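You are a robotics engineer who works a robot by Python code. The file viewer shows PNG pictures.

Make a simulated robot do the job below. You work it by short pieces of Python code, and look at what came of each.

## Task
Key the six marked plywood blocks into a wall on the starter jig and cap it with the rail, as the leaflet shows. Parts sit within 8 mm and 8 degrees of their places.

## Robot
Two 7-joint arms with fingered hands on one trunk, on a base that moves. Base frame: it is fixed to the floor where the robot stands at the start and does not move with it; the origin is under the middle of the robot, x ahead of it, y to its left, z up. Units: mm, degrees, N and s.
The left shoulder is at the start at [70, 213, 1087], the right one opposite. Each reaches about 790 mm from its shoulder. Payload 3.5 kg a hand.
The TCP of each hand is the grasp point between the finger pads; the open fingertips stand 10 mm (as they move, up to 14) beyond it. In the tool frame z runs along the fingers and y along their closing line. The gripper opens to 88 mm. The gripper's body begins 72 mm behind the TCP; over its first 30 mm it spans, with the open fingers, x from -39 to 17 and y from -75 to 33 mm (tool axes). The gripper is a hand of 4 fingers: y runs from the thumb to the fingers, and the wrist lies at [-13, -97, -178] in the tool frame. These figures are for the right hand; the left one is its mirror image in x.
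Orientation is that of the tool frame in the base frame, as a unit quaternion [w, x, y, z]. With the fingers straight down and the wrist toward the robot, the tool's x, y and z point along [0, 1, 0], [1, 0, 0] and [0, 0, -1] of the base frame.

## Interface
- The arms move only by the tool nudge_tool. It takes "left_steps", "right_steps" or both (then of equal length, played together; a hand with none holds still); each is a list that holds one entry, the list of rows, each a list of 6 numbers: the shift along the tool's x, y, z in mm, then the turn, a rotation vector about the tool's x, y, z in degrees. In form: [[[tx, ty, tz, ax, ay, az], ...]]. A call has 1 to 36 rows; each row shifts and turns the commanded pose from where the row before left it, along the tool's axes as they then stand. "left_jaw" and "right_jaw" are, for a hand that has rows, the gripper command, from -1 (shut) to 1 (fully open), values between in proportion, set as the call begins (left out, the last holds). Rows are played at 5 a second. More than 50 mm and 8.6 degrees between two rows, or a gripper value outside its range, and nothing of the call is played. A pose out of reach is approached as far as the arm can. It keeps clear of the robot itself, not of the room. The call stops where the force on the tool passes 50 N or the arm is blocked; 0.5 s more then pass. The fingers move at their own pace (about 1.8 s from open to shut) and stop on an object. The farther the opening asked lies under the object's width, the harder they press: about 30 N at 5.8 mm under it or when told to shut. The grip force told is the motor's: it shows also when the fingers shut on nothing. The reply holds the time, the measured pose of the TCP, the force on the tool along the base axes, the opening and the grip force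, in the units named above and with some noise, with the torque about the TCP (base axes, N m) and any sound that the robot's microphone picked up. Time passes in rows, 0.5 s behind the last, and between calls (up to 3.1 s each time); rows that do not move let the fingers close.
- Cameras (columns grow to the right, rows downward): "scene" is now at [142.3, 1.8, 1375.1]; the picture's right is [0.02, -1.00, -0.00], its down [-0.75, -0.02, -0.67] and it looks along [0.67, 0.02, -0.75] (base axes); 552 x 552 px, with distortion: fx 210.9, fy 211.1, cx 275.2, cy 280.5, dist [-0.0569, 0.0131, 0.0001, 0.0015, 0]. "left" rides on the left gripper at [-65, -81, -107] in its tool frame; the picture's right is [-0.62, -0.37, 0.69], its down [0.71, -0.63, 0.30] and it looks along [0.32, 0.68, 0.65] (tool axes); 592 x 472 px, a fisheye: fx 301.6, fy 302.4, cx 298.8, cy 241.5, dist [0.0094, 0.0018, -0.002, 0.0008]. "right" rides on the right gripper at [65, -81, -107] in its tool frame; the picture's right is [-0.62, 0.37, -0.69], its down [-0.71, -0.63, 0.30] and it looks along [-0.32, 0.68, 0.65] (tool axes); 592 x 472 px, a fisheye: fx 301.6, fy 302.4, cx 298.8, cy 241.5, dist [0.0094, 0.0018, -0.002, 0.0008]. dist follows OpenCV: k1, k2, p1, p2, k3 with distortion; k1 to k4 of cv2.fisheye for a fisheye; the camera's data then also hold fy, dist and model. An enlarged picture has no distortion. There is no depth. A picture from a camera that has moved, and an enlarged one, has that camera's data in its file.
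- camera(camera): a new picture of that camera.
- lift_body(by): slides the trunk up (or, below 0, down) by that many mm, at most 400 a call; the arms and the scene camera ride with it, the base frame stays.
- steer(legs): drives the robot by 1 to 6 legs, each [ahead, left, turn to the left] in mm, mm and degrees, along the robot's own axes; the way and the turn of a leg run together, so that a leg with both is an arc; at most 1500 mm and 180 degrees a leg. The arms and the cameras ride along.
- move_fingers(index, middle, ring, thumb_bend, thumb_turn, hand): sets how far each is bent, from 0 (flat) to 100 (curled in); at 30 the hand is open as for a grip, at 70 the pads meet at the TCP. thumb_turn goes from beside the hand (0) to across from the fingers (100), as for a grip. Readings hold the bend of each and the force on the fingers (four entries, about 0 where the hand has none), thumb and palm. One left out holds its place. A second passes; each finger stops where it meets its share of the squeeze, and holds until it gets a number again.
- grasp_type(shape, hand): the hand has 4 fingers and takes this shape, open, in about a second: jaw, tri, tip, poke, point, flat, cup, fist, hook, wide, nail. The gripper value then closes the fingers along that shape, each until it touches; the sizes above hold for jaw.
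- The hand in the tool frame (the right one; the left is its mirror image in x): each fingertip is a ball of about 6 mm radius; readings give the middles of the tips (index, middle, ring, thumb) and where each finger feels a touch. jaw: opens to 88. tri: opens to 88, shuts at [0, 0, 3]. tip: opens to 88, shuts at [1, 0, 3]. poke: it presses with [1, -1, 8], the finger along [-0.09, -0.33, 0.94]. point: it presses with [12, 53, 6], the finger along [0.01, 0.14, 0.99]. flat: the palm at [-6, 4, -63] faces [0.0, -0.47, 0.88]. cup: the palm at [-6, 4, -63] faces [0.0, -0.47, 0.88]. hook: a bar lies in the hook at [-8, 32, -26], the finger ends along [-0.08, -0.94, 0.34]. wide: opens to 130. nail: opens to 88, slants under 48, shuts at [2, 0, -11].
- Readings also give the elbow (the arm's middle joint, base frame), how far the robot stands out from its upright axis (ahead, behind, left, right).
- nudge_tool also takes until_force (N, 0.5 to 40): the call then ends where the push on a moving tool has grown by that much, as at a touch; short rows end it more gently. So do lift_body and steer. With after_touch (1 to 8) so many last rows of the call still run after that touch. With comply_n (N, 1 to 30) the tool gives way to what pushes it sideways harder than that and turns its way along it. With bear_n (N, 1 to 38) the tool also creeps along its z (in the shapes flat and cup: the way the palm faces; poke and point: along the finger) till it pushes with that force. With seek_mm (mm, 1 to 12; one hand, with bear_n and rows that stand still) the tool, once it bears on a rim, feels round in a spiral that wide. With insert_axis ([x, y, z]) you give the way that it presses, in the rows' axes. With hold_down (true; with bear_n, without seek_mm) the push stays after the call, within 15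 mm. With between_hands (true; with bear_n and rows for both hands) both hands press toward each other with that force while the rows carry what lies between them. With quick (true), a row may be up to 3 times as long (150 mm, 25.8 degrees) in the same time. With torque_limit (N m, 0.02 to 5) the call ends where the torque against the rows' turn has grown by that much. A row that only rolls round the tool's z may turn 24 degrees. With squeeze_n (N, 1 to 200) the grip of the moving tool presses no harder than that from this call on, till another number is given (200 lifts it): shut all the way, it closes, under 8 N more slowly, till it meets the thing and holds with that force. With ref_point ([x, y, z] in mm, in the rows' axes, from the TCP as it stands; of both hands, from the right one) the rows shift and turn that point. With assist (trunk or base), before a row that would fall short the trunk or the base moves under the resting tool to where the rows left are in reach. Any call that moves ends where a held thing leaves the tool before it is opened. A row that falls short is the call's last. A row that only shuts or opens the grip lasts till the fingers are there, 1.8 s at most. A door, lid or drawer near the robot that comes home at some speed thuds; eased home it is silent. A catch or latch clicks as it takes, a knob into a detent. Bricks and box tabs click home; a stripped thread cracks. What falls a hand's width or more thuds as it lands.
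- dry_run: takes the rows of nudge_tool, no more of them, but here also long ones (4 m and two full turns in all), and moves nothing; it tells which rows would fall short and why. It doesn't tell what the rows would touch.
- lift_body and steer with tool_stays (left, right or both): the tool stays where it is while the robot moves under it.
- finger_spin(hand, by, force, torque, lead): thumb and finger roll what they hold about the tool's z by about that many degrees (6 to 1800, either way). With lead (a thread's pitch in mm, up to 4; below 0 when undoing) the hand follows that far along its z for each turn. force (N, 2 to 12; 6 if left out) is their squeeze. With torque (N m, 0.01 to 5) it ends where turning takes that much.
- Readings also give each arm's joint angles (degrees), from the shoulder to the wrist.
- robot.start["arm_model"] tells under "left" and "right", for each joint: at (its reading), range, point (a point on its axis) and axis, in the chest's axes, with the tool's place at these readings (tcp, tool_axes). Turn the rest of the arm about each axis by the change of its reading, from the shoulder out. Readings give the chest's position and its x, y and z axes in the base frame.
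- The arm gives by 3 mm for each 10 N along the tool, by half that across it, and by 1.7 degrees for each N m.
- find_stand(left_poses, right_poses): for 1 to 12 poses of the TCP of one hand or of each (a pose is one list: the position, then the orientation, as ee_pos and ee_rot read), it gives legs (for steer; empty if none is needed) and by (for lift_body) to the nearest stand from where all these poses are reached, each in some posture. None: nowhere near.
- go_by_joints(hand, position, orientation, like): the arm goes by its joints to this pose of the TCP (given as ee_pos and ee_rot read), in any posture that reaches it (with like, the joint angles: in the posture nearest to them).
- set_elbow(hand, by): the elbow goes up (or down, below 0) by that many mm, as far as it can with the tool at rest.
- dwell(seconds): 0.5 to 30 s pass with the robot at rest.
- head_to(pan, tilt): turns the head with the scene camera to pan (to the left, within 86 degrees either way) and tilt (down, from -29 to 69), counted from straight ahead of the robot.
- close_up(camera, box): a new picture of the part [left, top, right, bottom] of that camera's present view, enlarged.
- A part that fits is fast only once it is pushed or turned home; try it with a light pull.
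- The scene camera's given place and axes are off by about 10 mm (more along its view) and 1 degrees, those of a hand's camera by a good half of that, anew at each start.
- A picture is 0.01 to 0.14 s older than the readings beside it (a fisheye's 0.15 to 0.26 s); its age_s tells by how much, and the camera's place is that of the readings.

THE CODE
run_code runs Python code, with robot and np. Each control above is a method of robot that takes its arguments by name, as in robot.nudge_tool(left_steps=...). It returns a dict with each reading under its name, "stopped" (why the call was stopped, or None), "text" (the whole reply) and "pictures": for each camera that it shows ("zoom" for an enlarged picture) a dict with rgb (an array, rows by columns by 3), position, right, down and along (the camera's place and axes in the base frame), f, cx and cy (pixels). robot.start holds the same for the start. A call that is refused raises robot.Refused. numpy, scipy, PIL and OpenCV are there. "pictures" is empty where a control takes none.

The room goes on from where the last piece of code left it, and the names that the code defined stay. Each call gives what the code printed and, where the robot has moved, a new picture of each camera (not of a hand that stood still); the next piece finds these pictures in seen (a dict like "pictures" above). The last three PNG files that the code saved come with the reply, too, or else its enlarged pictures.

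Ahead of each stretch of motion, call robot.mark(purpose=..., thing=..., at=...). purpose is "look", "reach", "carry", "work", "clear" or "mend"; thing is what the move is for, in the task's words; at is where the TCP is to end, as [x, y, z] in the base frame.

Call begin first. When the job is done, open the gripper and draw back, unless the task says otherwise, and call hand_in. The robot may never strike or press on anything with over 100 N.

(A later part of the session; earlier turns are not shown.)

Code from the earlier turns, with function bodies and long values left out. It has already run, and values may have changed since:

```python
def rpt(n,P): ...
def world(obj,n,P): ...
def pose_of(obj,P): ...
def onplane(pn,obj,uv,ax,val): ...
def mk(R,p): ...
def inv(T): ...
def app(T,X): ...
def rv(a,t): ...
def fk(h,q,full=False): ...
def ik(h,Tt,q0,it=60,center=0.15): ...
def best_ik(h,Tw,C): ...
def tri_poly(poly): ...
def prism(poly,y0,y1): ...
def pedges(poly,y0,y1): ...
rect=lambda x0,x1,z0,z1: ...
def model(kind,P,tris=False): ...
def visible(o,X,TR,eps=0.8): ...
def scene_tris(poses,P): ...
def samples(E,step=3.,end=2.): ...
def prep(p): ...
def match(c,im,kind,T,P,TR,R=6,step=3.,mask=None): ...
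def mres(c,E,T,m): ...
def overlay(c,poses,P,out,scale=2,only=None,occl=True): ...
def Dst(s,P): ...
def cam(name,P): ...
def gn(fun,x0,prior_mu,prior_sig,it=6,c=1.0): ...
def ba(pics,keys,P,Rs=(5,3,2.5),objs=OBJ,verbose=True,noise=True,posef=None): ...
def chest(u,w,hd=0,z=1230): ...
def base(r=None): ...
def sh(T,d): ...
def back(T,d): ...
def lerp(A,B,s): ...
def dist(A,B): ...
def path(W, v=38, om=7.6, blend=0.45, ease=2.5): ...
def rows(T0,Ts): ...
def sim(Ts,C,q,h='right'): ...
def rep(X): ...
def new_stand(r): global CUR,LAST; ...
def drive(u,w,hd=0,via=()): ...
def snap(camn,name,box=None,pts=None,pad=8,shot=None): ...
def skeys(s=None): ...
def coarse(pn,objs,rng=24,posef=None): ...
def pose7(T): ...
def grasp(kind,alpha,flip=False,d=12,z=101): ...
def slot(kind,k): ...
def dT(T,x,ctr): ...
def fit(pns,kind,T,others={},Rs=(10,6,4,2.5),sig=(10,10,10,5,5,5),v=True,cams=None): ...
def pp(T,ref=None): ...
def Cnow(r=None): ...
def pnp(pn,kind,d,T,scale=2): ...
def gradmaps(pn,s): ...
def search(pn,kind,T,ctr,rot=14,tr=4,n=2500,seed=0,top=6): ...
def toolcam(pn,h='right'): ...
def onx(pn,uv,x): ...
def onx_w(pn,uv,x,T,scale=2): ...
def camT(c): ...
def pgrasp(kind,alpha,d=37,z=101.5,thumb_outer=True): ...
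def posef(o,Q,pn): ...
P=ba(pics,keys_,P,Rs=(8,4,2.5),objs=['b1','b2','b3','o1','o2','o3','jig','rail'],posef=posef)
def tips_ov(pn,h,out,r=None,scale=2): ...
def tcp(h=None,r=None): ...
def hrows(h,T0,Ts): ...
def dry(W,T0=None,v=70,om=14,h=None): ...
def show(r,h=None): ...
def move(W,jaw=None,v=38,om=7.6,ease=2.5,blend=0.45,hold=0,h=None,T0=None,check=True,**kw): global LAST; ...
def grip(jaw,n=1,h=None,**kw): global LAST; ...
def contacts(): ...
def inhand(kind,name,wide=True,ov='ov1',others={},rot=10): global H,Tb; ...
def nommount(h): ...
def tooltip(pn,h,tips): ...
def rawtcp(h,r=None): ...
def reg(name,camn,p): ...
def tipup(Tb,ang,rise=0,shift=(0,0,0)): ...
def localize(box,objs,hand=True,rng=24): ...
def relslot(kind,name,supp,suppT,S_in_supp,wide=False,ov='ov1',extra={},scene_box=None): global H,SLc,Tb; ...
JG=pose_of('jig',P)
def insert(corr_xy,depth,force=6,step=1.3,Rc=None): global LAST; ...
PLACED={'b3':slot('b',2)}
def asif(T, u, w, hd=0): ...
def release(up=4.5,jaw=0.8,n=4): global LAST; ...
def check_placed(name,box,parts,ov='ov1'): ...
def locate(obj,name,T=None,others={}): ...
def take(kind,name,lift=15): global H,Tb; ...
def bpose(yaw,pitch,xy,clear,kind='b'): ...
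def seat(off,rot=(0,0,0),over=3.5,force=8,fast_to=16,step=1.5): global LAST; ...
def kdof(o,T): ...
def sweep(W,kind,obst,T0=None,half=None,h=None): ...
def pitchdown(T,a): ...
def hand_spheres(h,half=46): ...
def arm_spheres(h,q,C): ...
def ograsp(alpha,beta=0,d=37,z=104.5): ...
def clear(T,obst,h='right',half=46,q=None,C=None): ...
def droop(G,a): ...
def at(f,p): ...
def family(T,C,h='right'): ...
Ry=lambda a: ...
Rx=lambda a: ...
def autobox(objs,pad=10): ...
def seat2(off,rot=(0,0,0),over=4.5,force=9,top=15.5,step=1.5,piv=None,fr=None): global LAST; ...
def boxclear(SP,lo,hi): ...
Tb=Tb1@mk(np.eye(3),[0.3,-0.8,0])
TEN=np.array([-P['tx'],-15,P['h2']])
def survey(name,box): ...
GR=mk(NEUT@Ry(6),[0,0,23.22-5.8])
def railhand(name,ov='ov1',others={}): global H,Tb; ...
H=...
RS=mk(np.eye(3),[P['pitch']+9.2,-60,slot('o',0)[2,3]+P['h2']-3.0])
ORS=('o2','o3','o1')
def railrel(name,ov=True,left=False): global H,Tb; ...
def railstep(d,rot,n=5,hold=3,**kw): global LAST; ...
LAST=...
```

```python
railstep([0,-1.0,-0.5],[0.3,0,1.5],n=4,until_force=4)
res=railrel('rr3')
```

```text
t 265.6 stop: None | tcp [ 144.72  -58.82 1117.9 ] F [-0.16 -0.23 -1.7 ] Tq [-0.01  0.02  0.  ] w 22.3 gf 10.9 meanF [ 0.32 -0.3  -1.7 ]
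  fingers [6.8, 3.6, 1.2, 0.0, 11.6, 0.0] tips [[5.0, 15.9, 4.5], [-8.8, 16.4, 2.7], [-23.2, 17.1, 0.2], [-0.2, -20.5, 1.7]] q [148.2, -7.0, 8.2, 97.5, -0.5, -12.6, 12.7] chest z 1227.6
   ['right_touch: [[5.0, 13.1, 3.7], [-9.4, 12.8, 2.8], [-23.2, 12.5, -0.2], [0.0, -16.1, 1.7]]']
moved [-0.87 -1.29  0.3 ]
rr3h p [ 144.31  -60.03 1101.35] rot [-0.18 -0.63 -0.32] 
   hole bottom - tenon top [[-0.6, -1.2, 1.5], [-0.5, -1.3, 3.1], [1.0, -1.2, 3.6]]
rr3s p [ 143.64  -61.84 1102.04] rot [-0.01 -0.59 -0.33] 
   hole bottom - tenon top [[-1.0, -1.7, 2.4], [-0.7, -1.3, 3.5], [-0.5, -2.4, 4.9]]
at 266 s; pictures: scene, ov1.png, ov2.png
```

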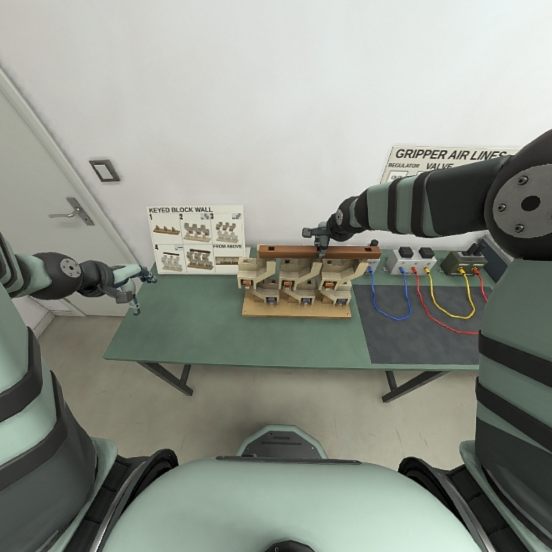

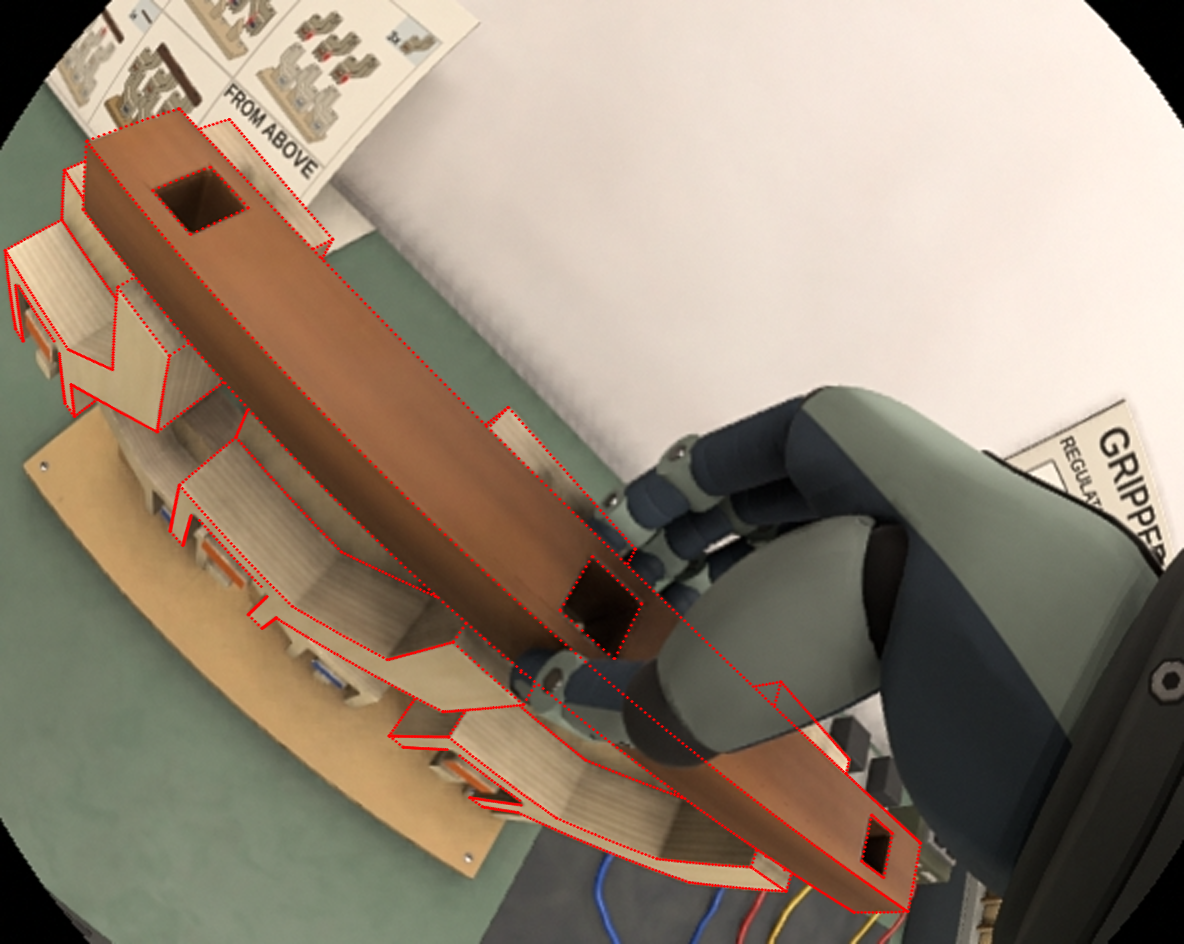

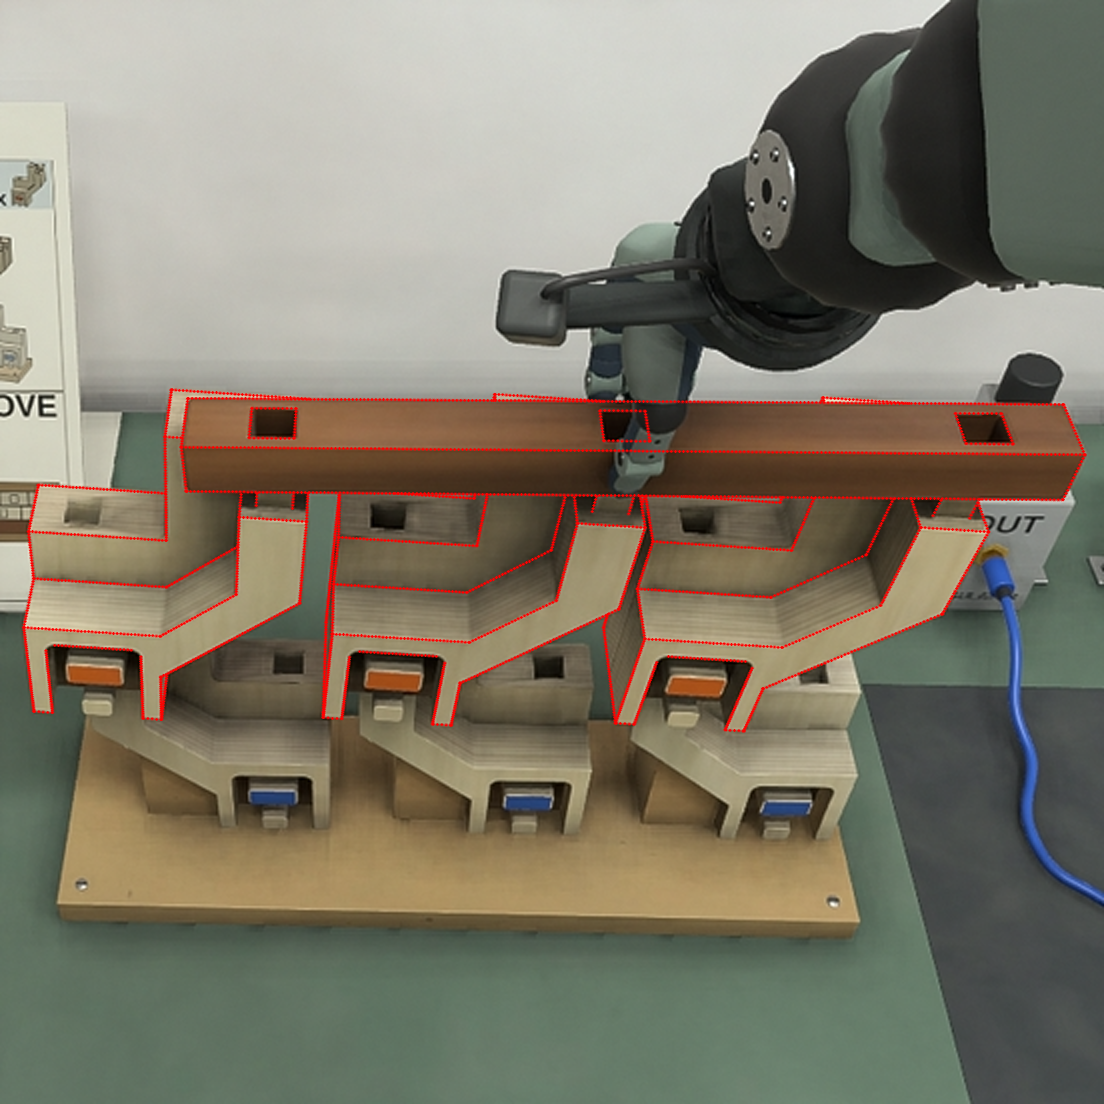

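```python
robot.mark(purpose='work',thing='set the rail down on the three tenons',at=rep((RS@inv(H))[:3,3]))
T0=tcp(); piv=Tb[:3,3].copy()
D=[(0.2,0.2,-1.1,0.5),(0.4,0.6,-2.1,1),(0.4,1.1,-2.7,1),(0.4,1.3,-3.4,1)]+[(0.4-0.04*i,1.3,-4.3-0.9*i,1) for i in range(8)]
Ts=[sh(dT(T0,np.r_[0,0,0,np.array([0,0.5,0.1])*f],piv),[x,y,z]) for x,y,z,f in D]
LAST=robot.nudge_tool(right_steps=[hrows('right',T0,Ts)+[[0.]*6]*2],until_force=2.5); show(LAST); print('moved',tcp()[:3,3]-T0[:3,3])
res=railrel('rr4'); contacts()
```

```text
t 268.9 stop: stopped in row 14 (right hand): the force on the tool changed by as much as was asked; the commanded pose now lies on the row's line, as far along as the tool got | tcp [ 144.89  -57.57 1109.1 ] F [-0.08 -0.12 -1.  ] Tq [-0.01 -0.    0.02] w 22.2 gf 11.0 meanF [ 0.53 -1.17  0.94]
  fingers [6.5, 4.3, 0.8, 0.1, 11.4, 0.1] tips [[5.0, 15.9, 4.5], [-8.2, 16.8, 4.7], [-23.2, 17.1, 0.2], [1.0, -19.9, 2.1]] q [146.8, -6.7, 7.9, 97.2, -0.8, -11.6, 12.4] chest z 1227.6
   ['right_touch: [[4.6, 13.1, 4.0], [-8.7, 13.0, 5.9], [-22.9, 11.9, 0.1], [1.9, -16.2, 1.6]]', "stopped in row 14 (right hand): the force on the tool changed by as much as was asked; the commanded pose now lies on the row's line, as far along as the tool got"]
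moved [ 0.17  1.25 -8.8 ]
rr4h p [ 143.79  -58.93 1092.52] rot [-1.12  1.02 -0.44] 
   hole bottom - tenon top [[-0.6, 0.6, -2.9], [-0.9, 0.4, -5.1], [1.0, 0.6, -8.3]]
rr4s p [ 143.93  -59.43 1093.41] rot [-0.97  0.79 -0.53] 
   hole bottom - tenon top [[-1.1, 1.3, -3.2], [-1.0, 0.8, -5.1], [-0.5, -0.4, -7.2]]
contacts [[-4.6, 14.0, 13.3], [8.4, 14.4, 10.1], [23.2, 13.7, 14.4], [-0.7, -15.2, 15.0]]
tips [[-5.1, 16.8, 12.9], [7.9, 18.2, 11.4], [23.3, 18.9, 14.3], [0.2, -18.9, 14.3]]
at 269 s; pictures: scene, right, ov1.png, ov2.png
```

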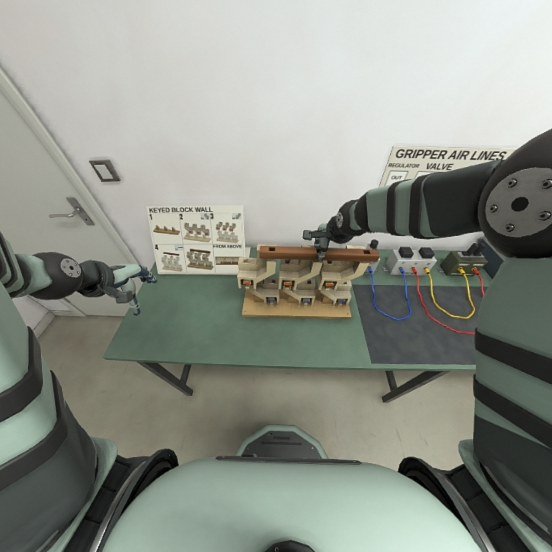

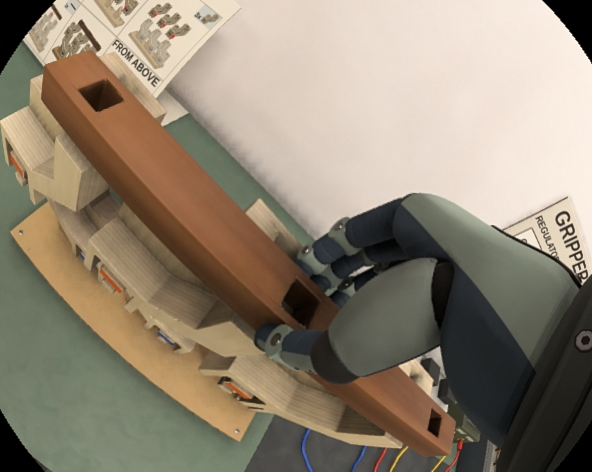

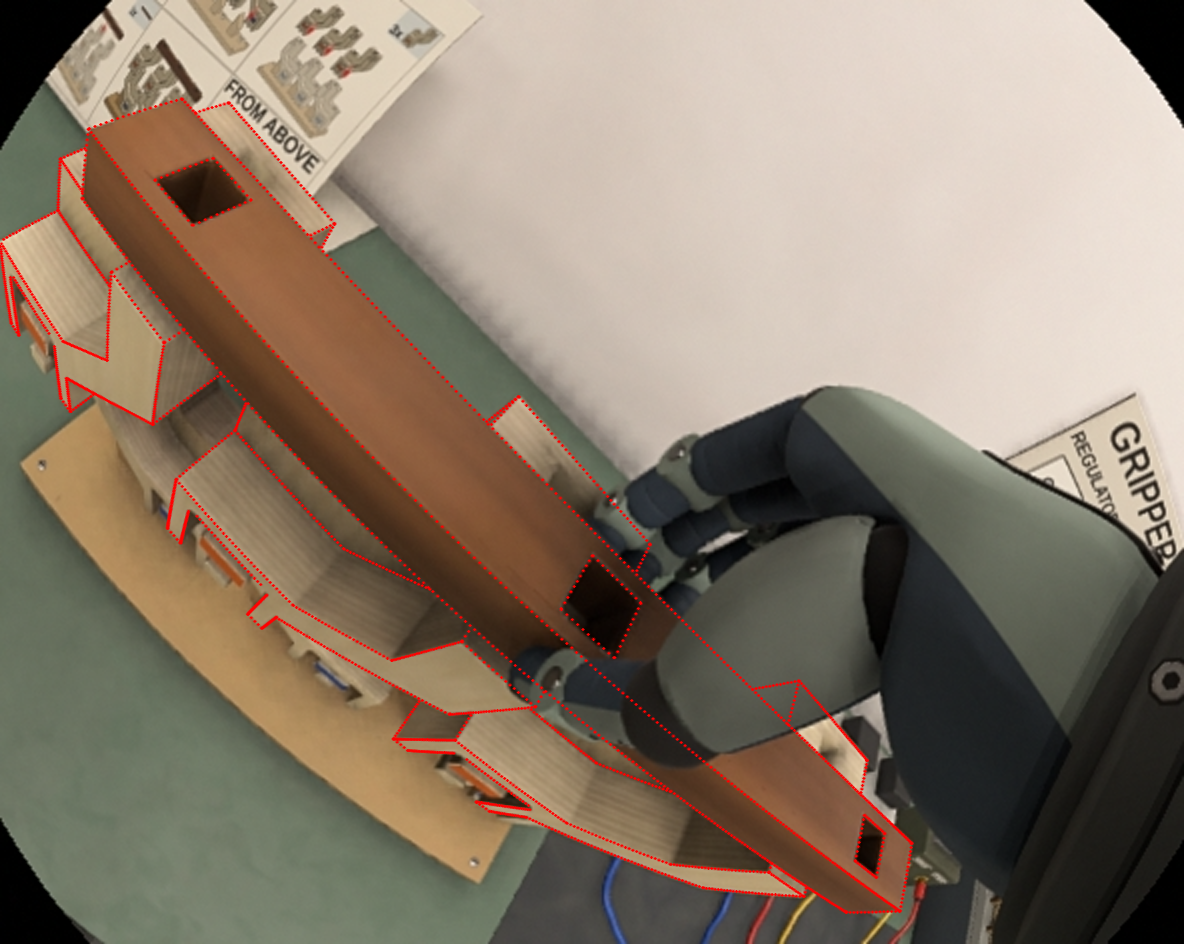

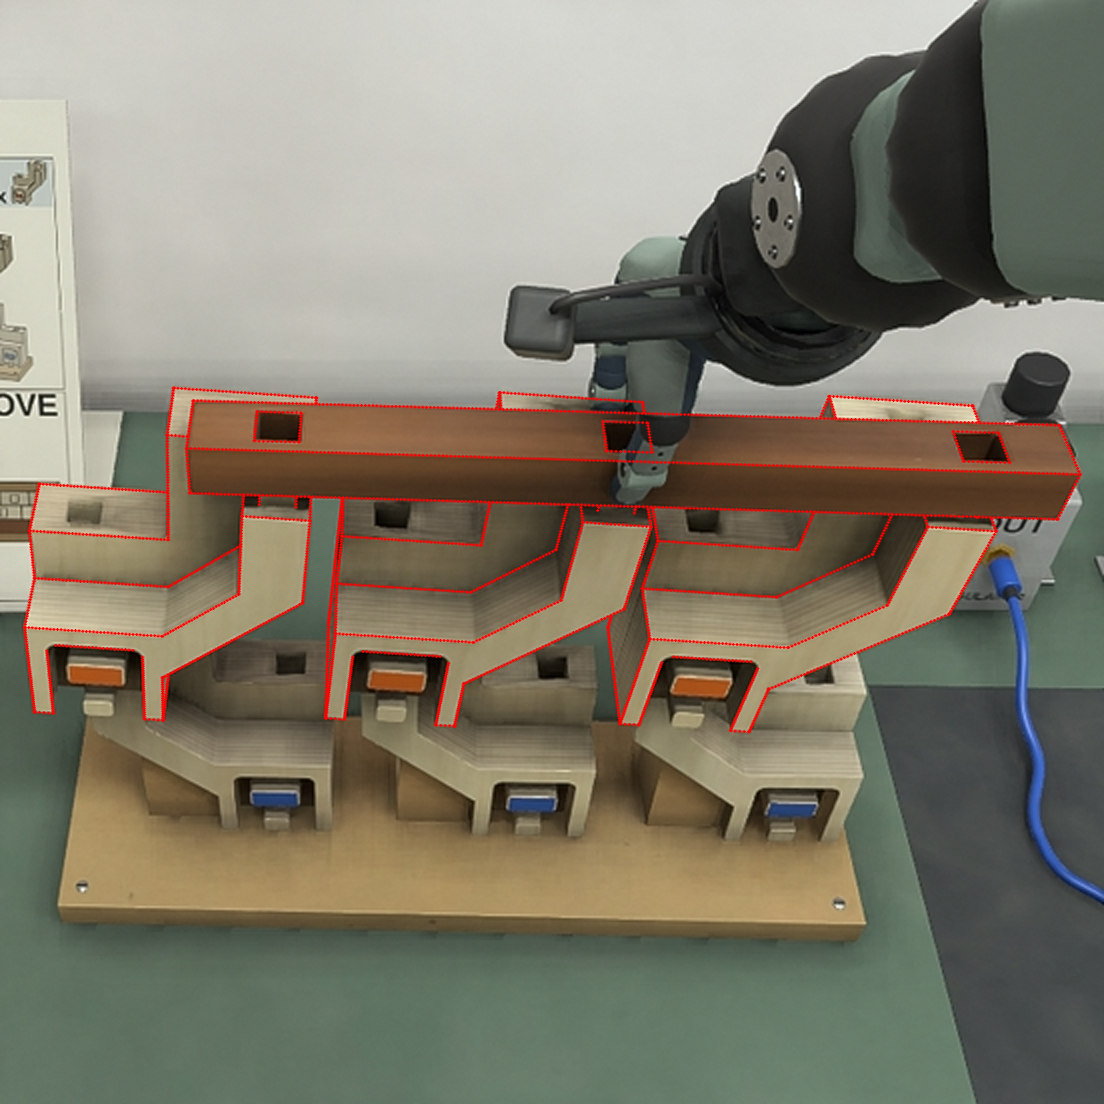

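```python
T0=tcp(); Ts=[sh(T0,[0,0,z]) for z in (0.3,1.2,2.5,4,7,11,15,17)]
robot.mark(purpose='clear',thing='the rail',at=rep(Ts[-1][:3,3]))
LAST=robot.nudge_tool(right_steps=[hrows('right',T0,Ts)+[[0.]*6]*2],right_jaw=0.1); show(LAST)
H=inv(tcp())@sh(RS,[-0.4,0,0])
res=railrel('rr5')
```

```text
t 272.1 stop: None | tcp [ 144.94  -56.75 1125.9 ] F [-0.31  0.55 -0.4 ] Tq [ 0.03 -0.   -0.03] w 49.3 gf 0.0 meanF [ 0.18 -0.17  0.12]
  fingers [0.0, 0.0, 0.0, 0.1, 0.0, 0.1] tips [[5.3, 30.0, 4.1], [-9.2, 30.3, 3.3], [-23.4, 30.0, 0.6], [-0.3, -30.4, 3.3]] q [148.5, -6.5, 8.2, 96.3, -0.8, -14.1, 12.6] chest z 1227.6
rr5h p [ 145.08  -58.67 1085.38] rot [-0.13 -0.11 -0.14] 
   hole bottom - tenon top [[-0.4, -0.2, -13.1], [-0.3, -0.1, -12.9], [0.6, 0.4, -13.3]]
rr5s p [ 144.33  -60.13 1086.21] rot [ 0.13 -0.1  -0.19] 
   hole bottom - tenon top [[-0.7, -0.2, -12.6], [-0.3, 0.2, -12.5], [-0.3, -0.3, -12.3]]
at 272 s; pictures: scene, right, ov1.png, ov2.png
```

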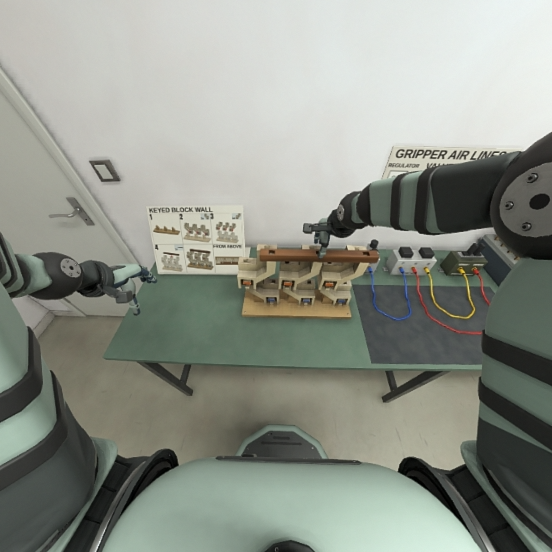

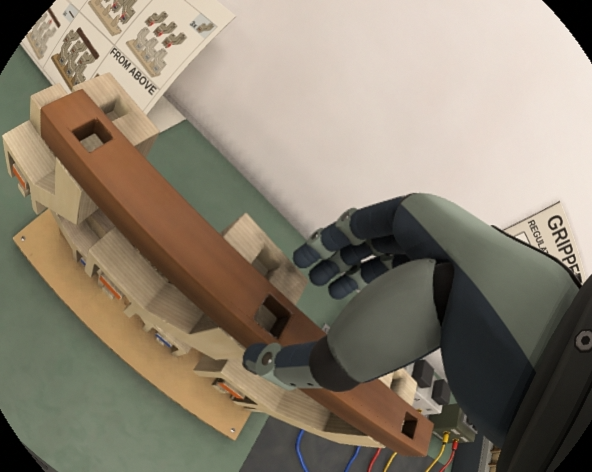

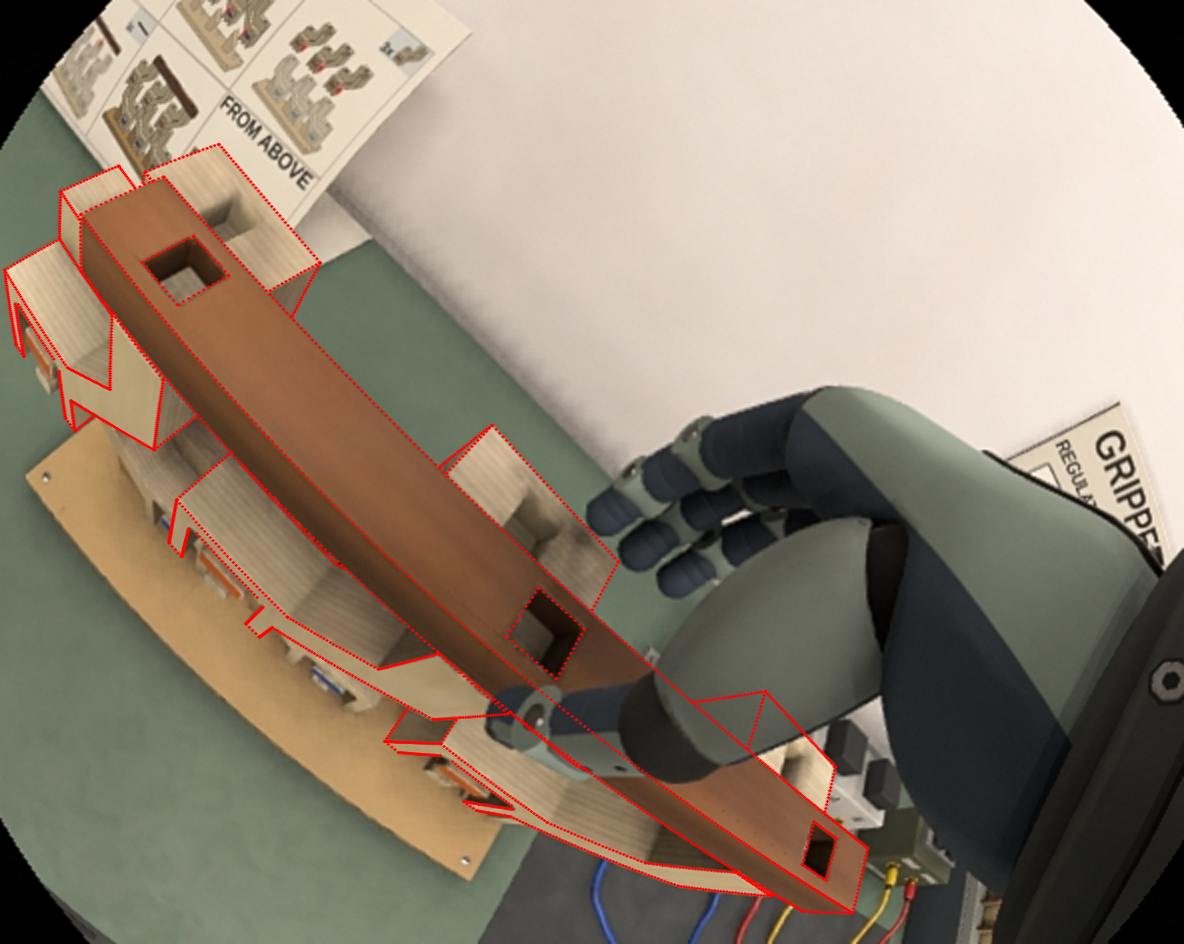

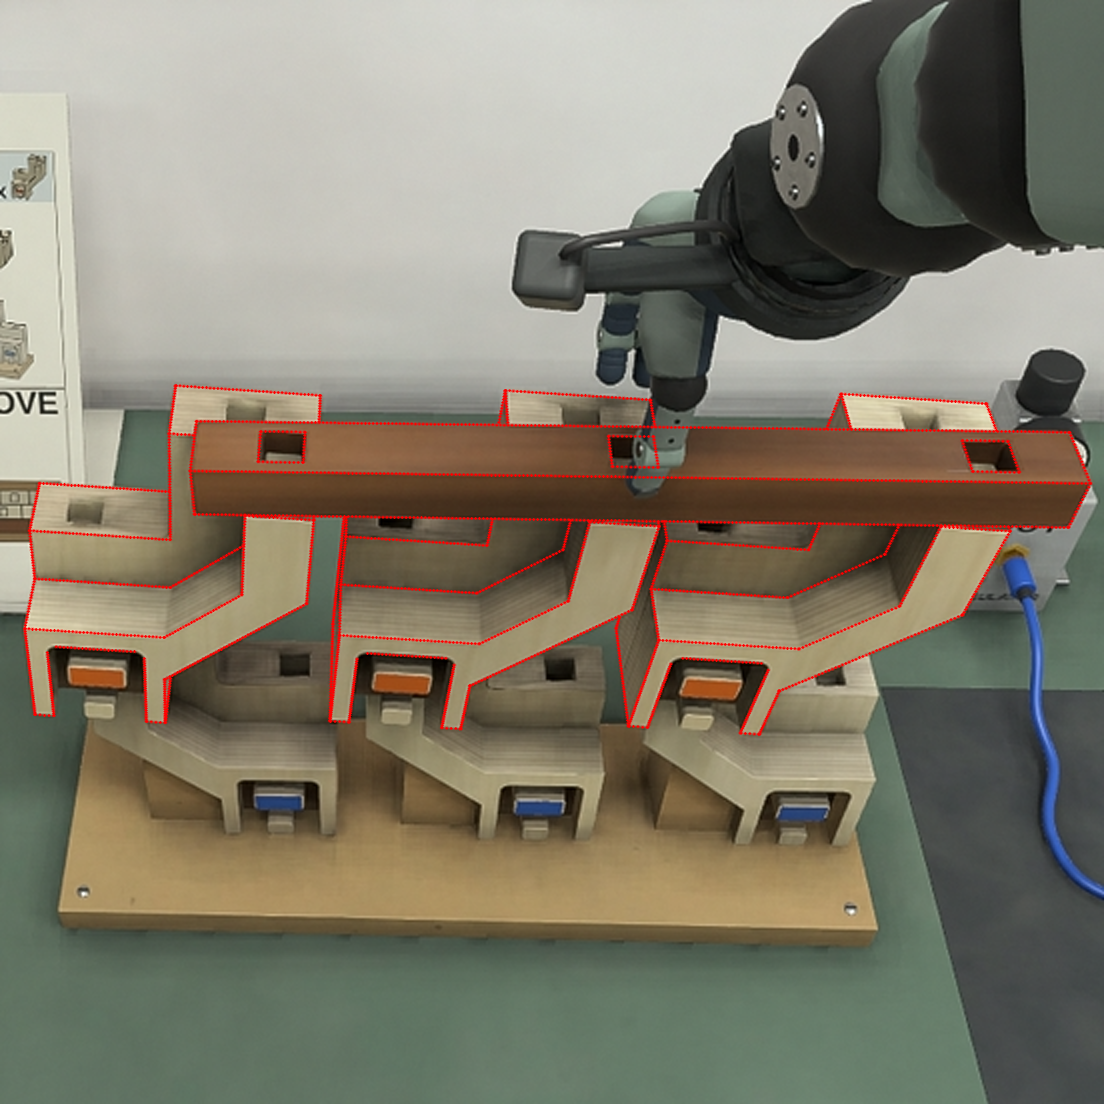

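```python
RAIL=mk(np.eye(3),[144.6,-59.6,1085.8])
T0=tcp(); goal=sh(T0,[19,-1.0,-3])
robot.mark(purpose='work',thing='press the rail home on the tenons',at=rep(goal[:3,3]+[0,0,-6]))
Ts=[lerp(T0,goal,f) for f in (0.1,0.3,0.55,0.8,0.95,1)]
LAST=robot.nudge_tool(right_steps=[hrows('right',T0,Ts)],right_jaw=-0.85); show(LAST)
print('tips',app(inv(RAIL)@tcp(),LAST['right_fingertips']).round(1).tolist())
tips=app(inv(RAIL)@tcp(),LAST['right_fingertips'])
if np.abs(tips[:,1]).max()<13 and tips[:,0].min()>11:
    T0=tcp(); Ts=[sh(T0,[0,0,-1.2*i]) for i in range(1,12)]
    LAST=robot.nudge_tool(right_steps=[hrows('right',T0,Ts)+[[0.]*6]*2],until_force=11); show(LAST)
    H=inv(tcp())@RAIL; res=railrel('rr6')
```

```text
t 273.8 stop: None | tcp [ 163.74  -57.65 1124.  ] F [ 0.8   0.05 -0.4 ] Tq [-0.04  0.01  0.03] w 8.0 gf 0.1 meanF 
  fingers [0.0, 0.0, 0.0, 0.0, 0.0, 0.0] tips [[5.0, 6.3, 2.8], [-8.8, 8.5, 2.6], [-22.9, 9.7, -0.9], [1.3, -6.8, 0.9]] q [148.8, -4.4, 6.3, 97.9, -1.8, -13.2, 10.3] chest z 1227.6
tips [[13.7, 8.1, 36.0], [27.3, 10.6, 34.5], [41.7, 12.2, 36.3], [17.9, -4.9, 37.5]]
t 276.5 stop: stopped in row 11 (right hand): the force on the tool changed by as much as was asked; the commanded pose now lies on the row's line, as far along as the tool got | tcp [ 164.93  -55.89 1120.  ] F [ 0.24 -1.28  3.9 ] Tq [ 0.04 -0.01  0.  ] w 5.8 gf 0.0 meanF 
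  fingers [0.1, 3.8, 0.0, 0.1, 0.0, 0.0] tips [[5.2, 8.7, 3.2], [-8.8, 8.5, 2.6], [-22.9, 9.7, -0.9], [1.3, -8.8, 3.4]] q [147.9, -4.6, 6.3, 97.2, -1.7, -12.9, 10.2] chest z 1227.5
   ['right_touch: [-, [-12.8, 5.7, 9.9], -, -]', "stopped in row 11 (right hand): the force on the tool changed by as much as was asked; the commanded pose now lies on the row's line, as far along as the tool got"]
rr6h p [ 145.53  -59.09 1084.63] rot [-0.17 -0.22 -0.1 ] 
   hole bottom - tenon top [[-0.5, -0.1, -13.1], [-0.3, 0.1, -12.9], [0.6, 0.5, -13.0]]
rr6s p [ 144.84  -59.61 1085.61] rot [ 0.06 -0.28 -0.34] 
   hole bottom - tenon top [[-0.8, 0.8, -13.5], [-0.5, 0.8, -12.9], [-0.5, -0.1, -12.3]]
at 277 s; pictures: scene, right, ov1.png, ov2.png
```

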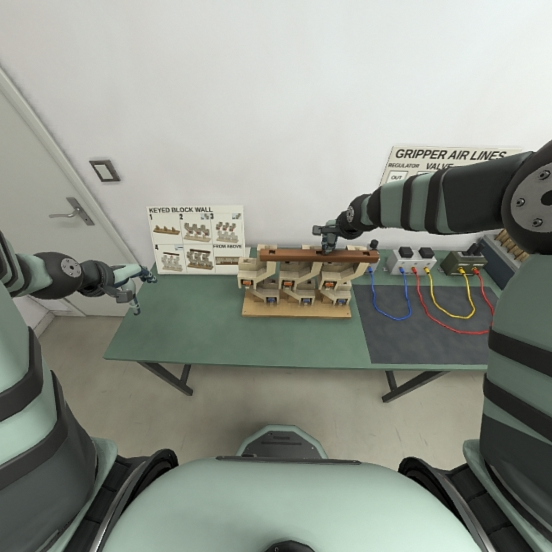

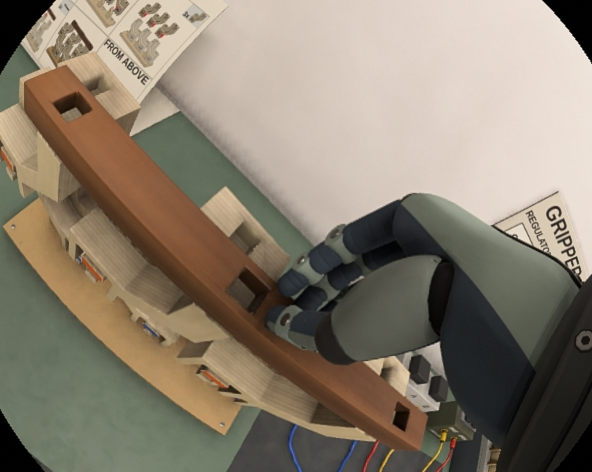

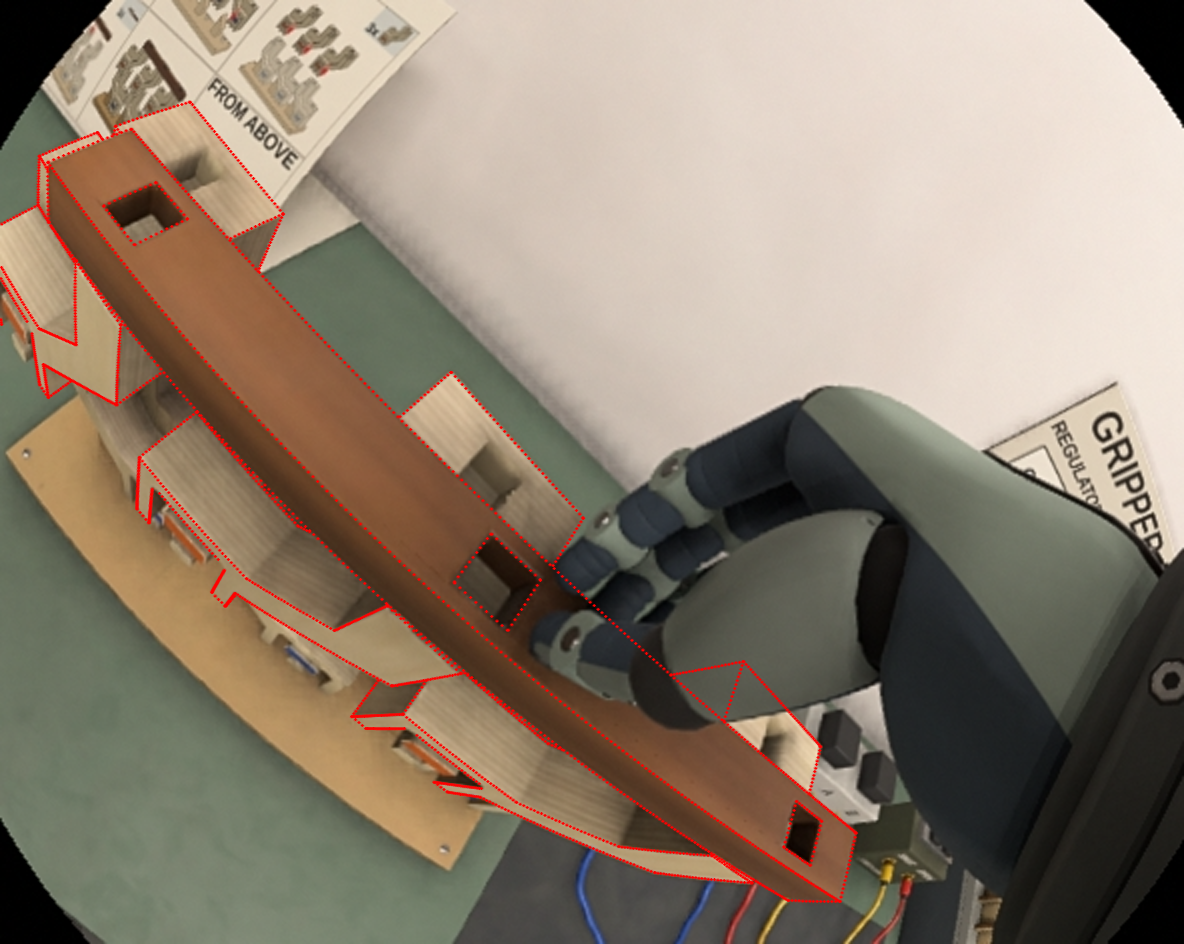

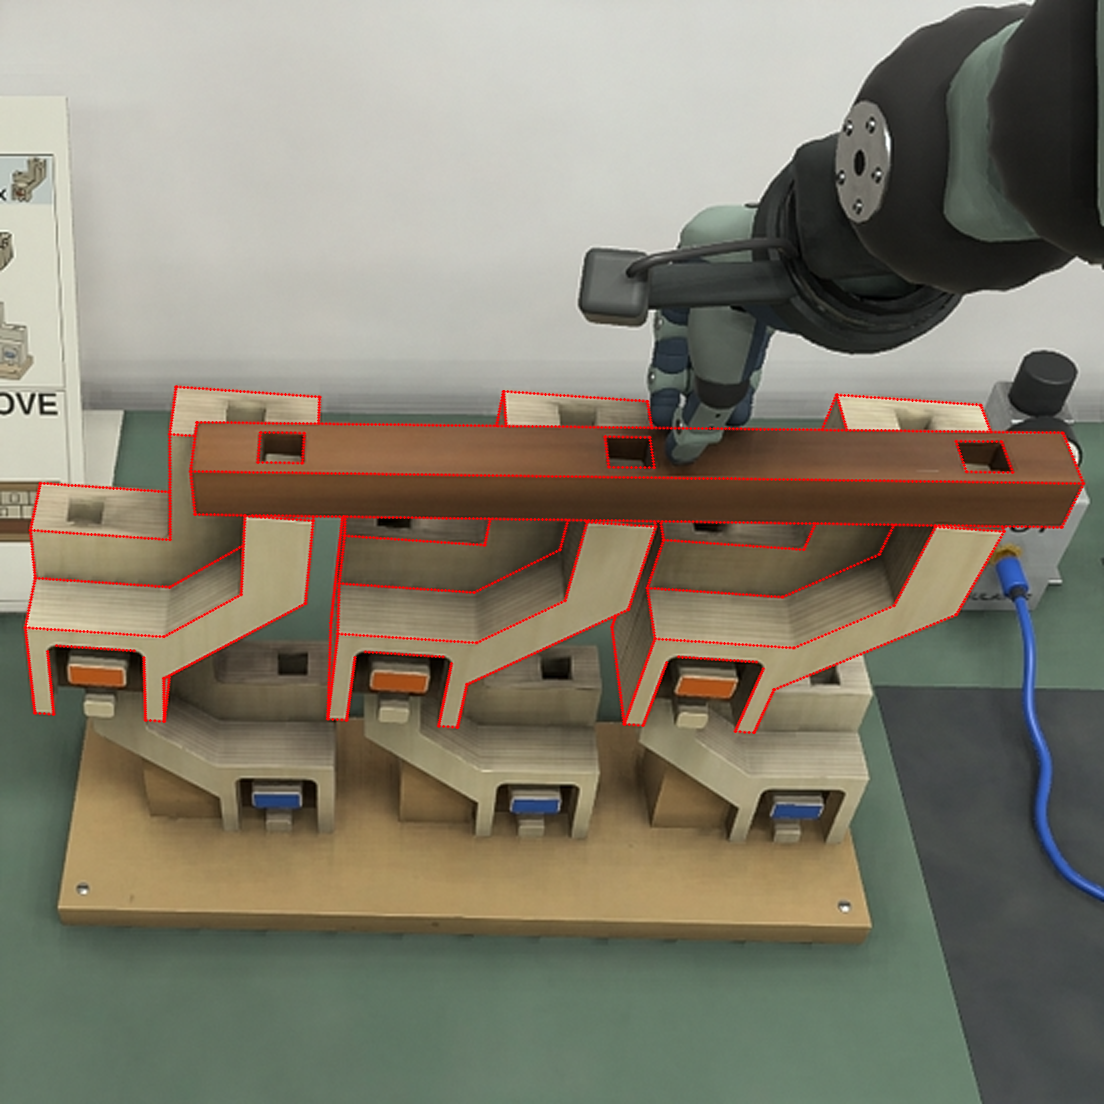

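```python
T0=tcp(); Ts=[sh(T0,d) for d in ([-1.0,0,0.1],[-2.2,0,0.3],[-3.4,0,0.7],[-4.0,0,1.6],[-4.0,0,4],[-4,-1,9],[-4,-2,15])]
robot.mark(purpose='clear',thing='the rail',at=rep(Ts[-1][:3,3]))
LAST=robot.nudge_tool(right_steps=[hrows('right',T0,Ts)+[[0.]*6]]); show(LAST)
H=inv(tcp())@RAIL; res=railrel('rr7',ov=False)
RN=mk(np.eye(3),[P['pitch'],-60,slot('o',0)[2,3]+P['h2']])
PLACED['rail']=Tb
sv=survey('sv2',[230,236,384,322])
Tj=fit(['sv2'],'j',JG,others=PLACED,Rs=(8,5,2.5),sig=(3,3,.3,.1,.1,.3))
Tr=fit(['sv2'],'r',Tj@inv(JG)@Tb,others={k:v for k,v in PLACED.items() if k!='rail'},Rs=(6,4,2.5),sig=(3,3,1,1,1,1)); print('rail',pp(JG@inv(Tj)@Tr,RN))
```

```text
t 278.8 stop: None | tcp [ 160.   -60.5 1135.1] F [-0.   -0.51  0.3 ] Tq [-0.03 -0.02  0.  ] w 7.1 gf 0.1 meanF 
  fingers [0.1, 0.0, 0.0, 0.0, 0.0, 0.0] tips [[5.2, 8.7, 3.2], [-9.0, 9.7, 2.9], [-22.9, 9.7, -0.9], [0.7, -9.7, 2.9]] q [150.1, -4.7, 7.0, 97.5, -1.5, -14.8, 10.9] chest z 1227.6
rr7h p [ 144.61  -59.81 1085.59] rot [-0.01 -0.01 -0.02] 
   hole bottom - tenon top [[-0.6, -0.1, -13.1], [-0.5, -0.1, -12.9], [0.3, 0.5, -13.2]]
rr7s p [ 144.02  -60.54 1086.49] rot [ 0.26  0.03 -0.06] 
   hole bottom - tenon top [[-1.0, -1.0, -12.0], [-0.6, -0.2, -12.2], [-0.7, -0.2, -12.3]]
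b2 d [-0.14 -0.13 -0.28] rot [-0.75  0.56  0.74] 
b1 d [ 0.52 -0.39  0.44] rot [-1.07 -0.45  0.22] 
b3 d [ 0.   -0.59 -0.12] rot [-1.08  0.11  0.26] 
o2 d [-0.74 -0.17  1.94] rot [-0.44  4.29  0.13] tenon base [ 9.22  1.03 -4.04] top [10.26  1.13 -4.08]
o3 d [-0.9  -0.33  1.93] rot [-0.17  4.3   0.34] tenon base [ 9.13  0.54 -4.14] top [10.18  0.59 -4.18]
o1 d [-1.23 -0.59  2.23] rot [-0.18  4.41  0.32] tenon base [ 9.06  0.28 -4.01] top [10.14  0.32 -4.05]
fit j dx [-0.33 -0.22  0.03  0.05 -0.01 -0.02] sd [0.1  0.17 0.24 0.09 0.08 0.06] [('sv2', 603, 613, 0.15)]
fit r dx [-0.16 -0.89  1.41  0.32  0.19  0.15] sd [0.14 0.45 0.41 0.26 0.19 0.21] [('sv2', 511, 517, 0.2)]
rail d [ 9.26 -0.61 -1.55] rot [0.31 0.19 0.13]
at 279 s; pictures: scene, right, 650_zoom.png, 651_zoom.png
```

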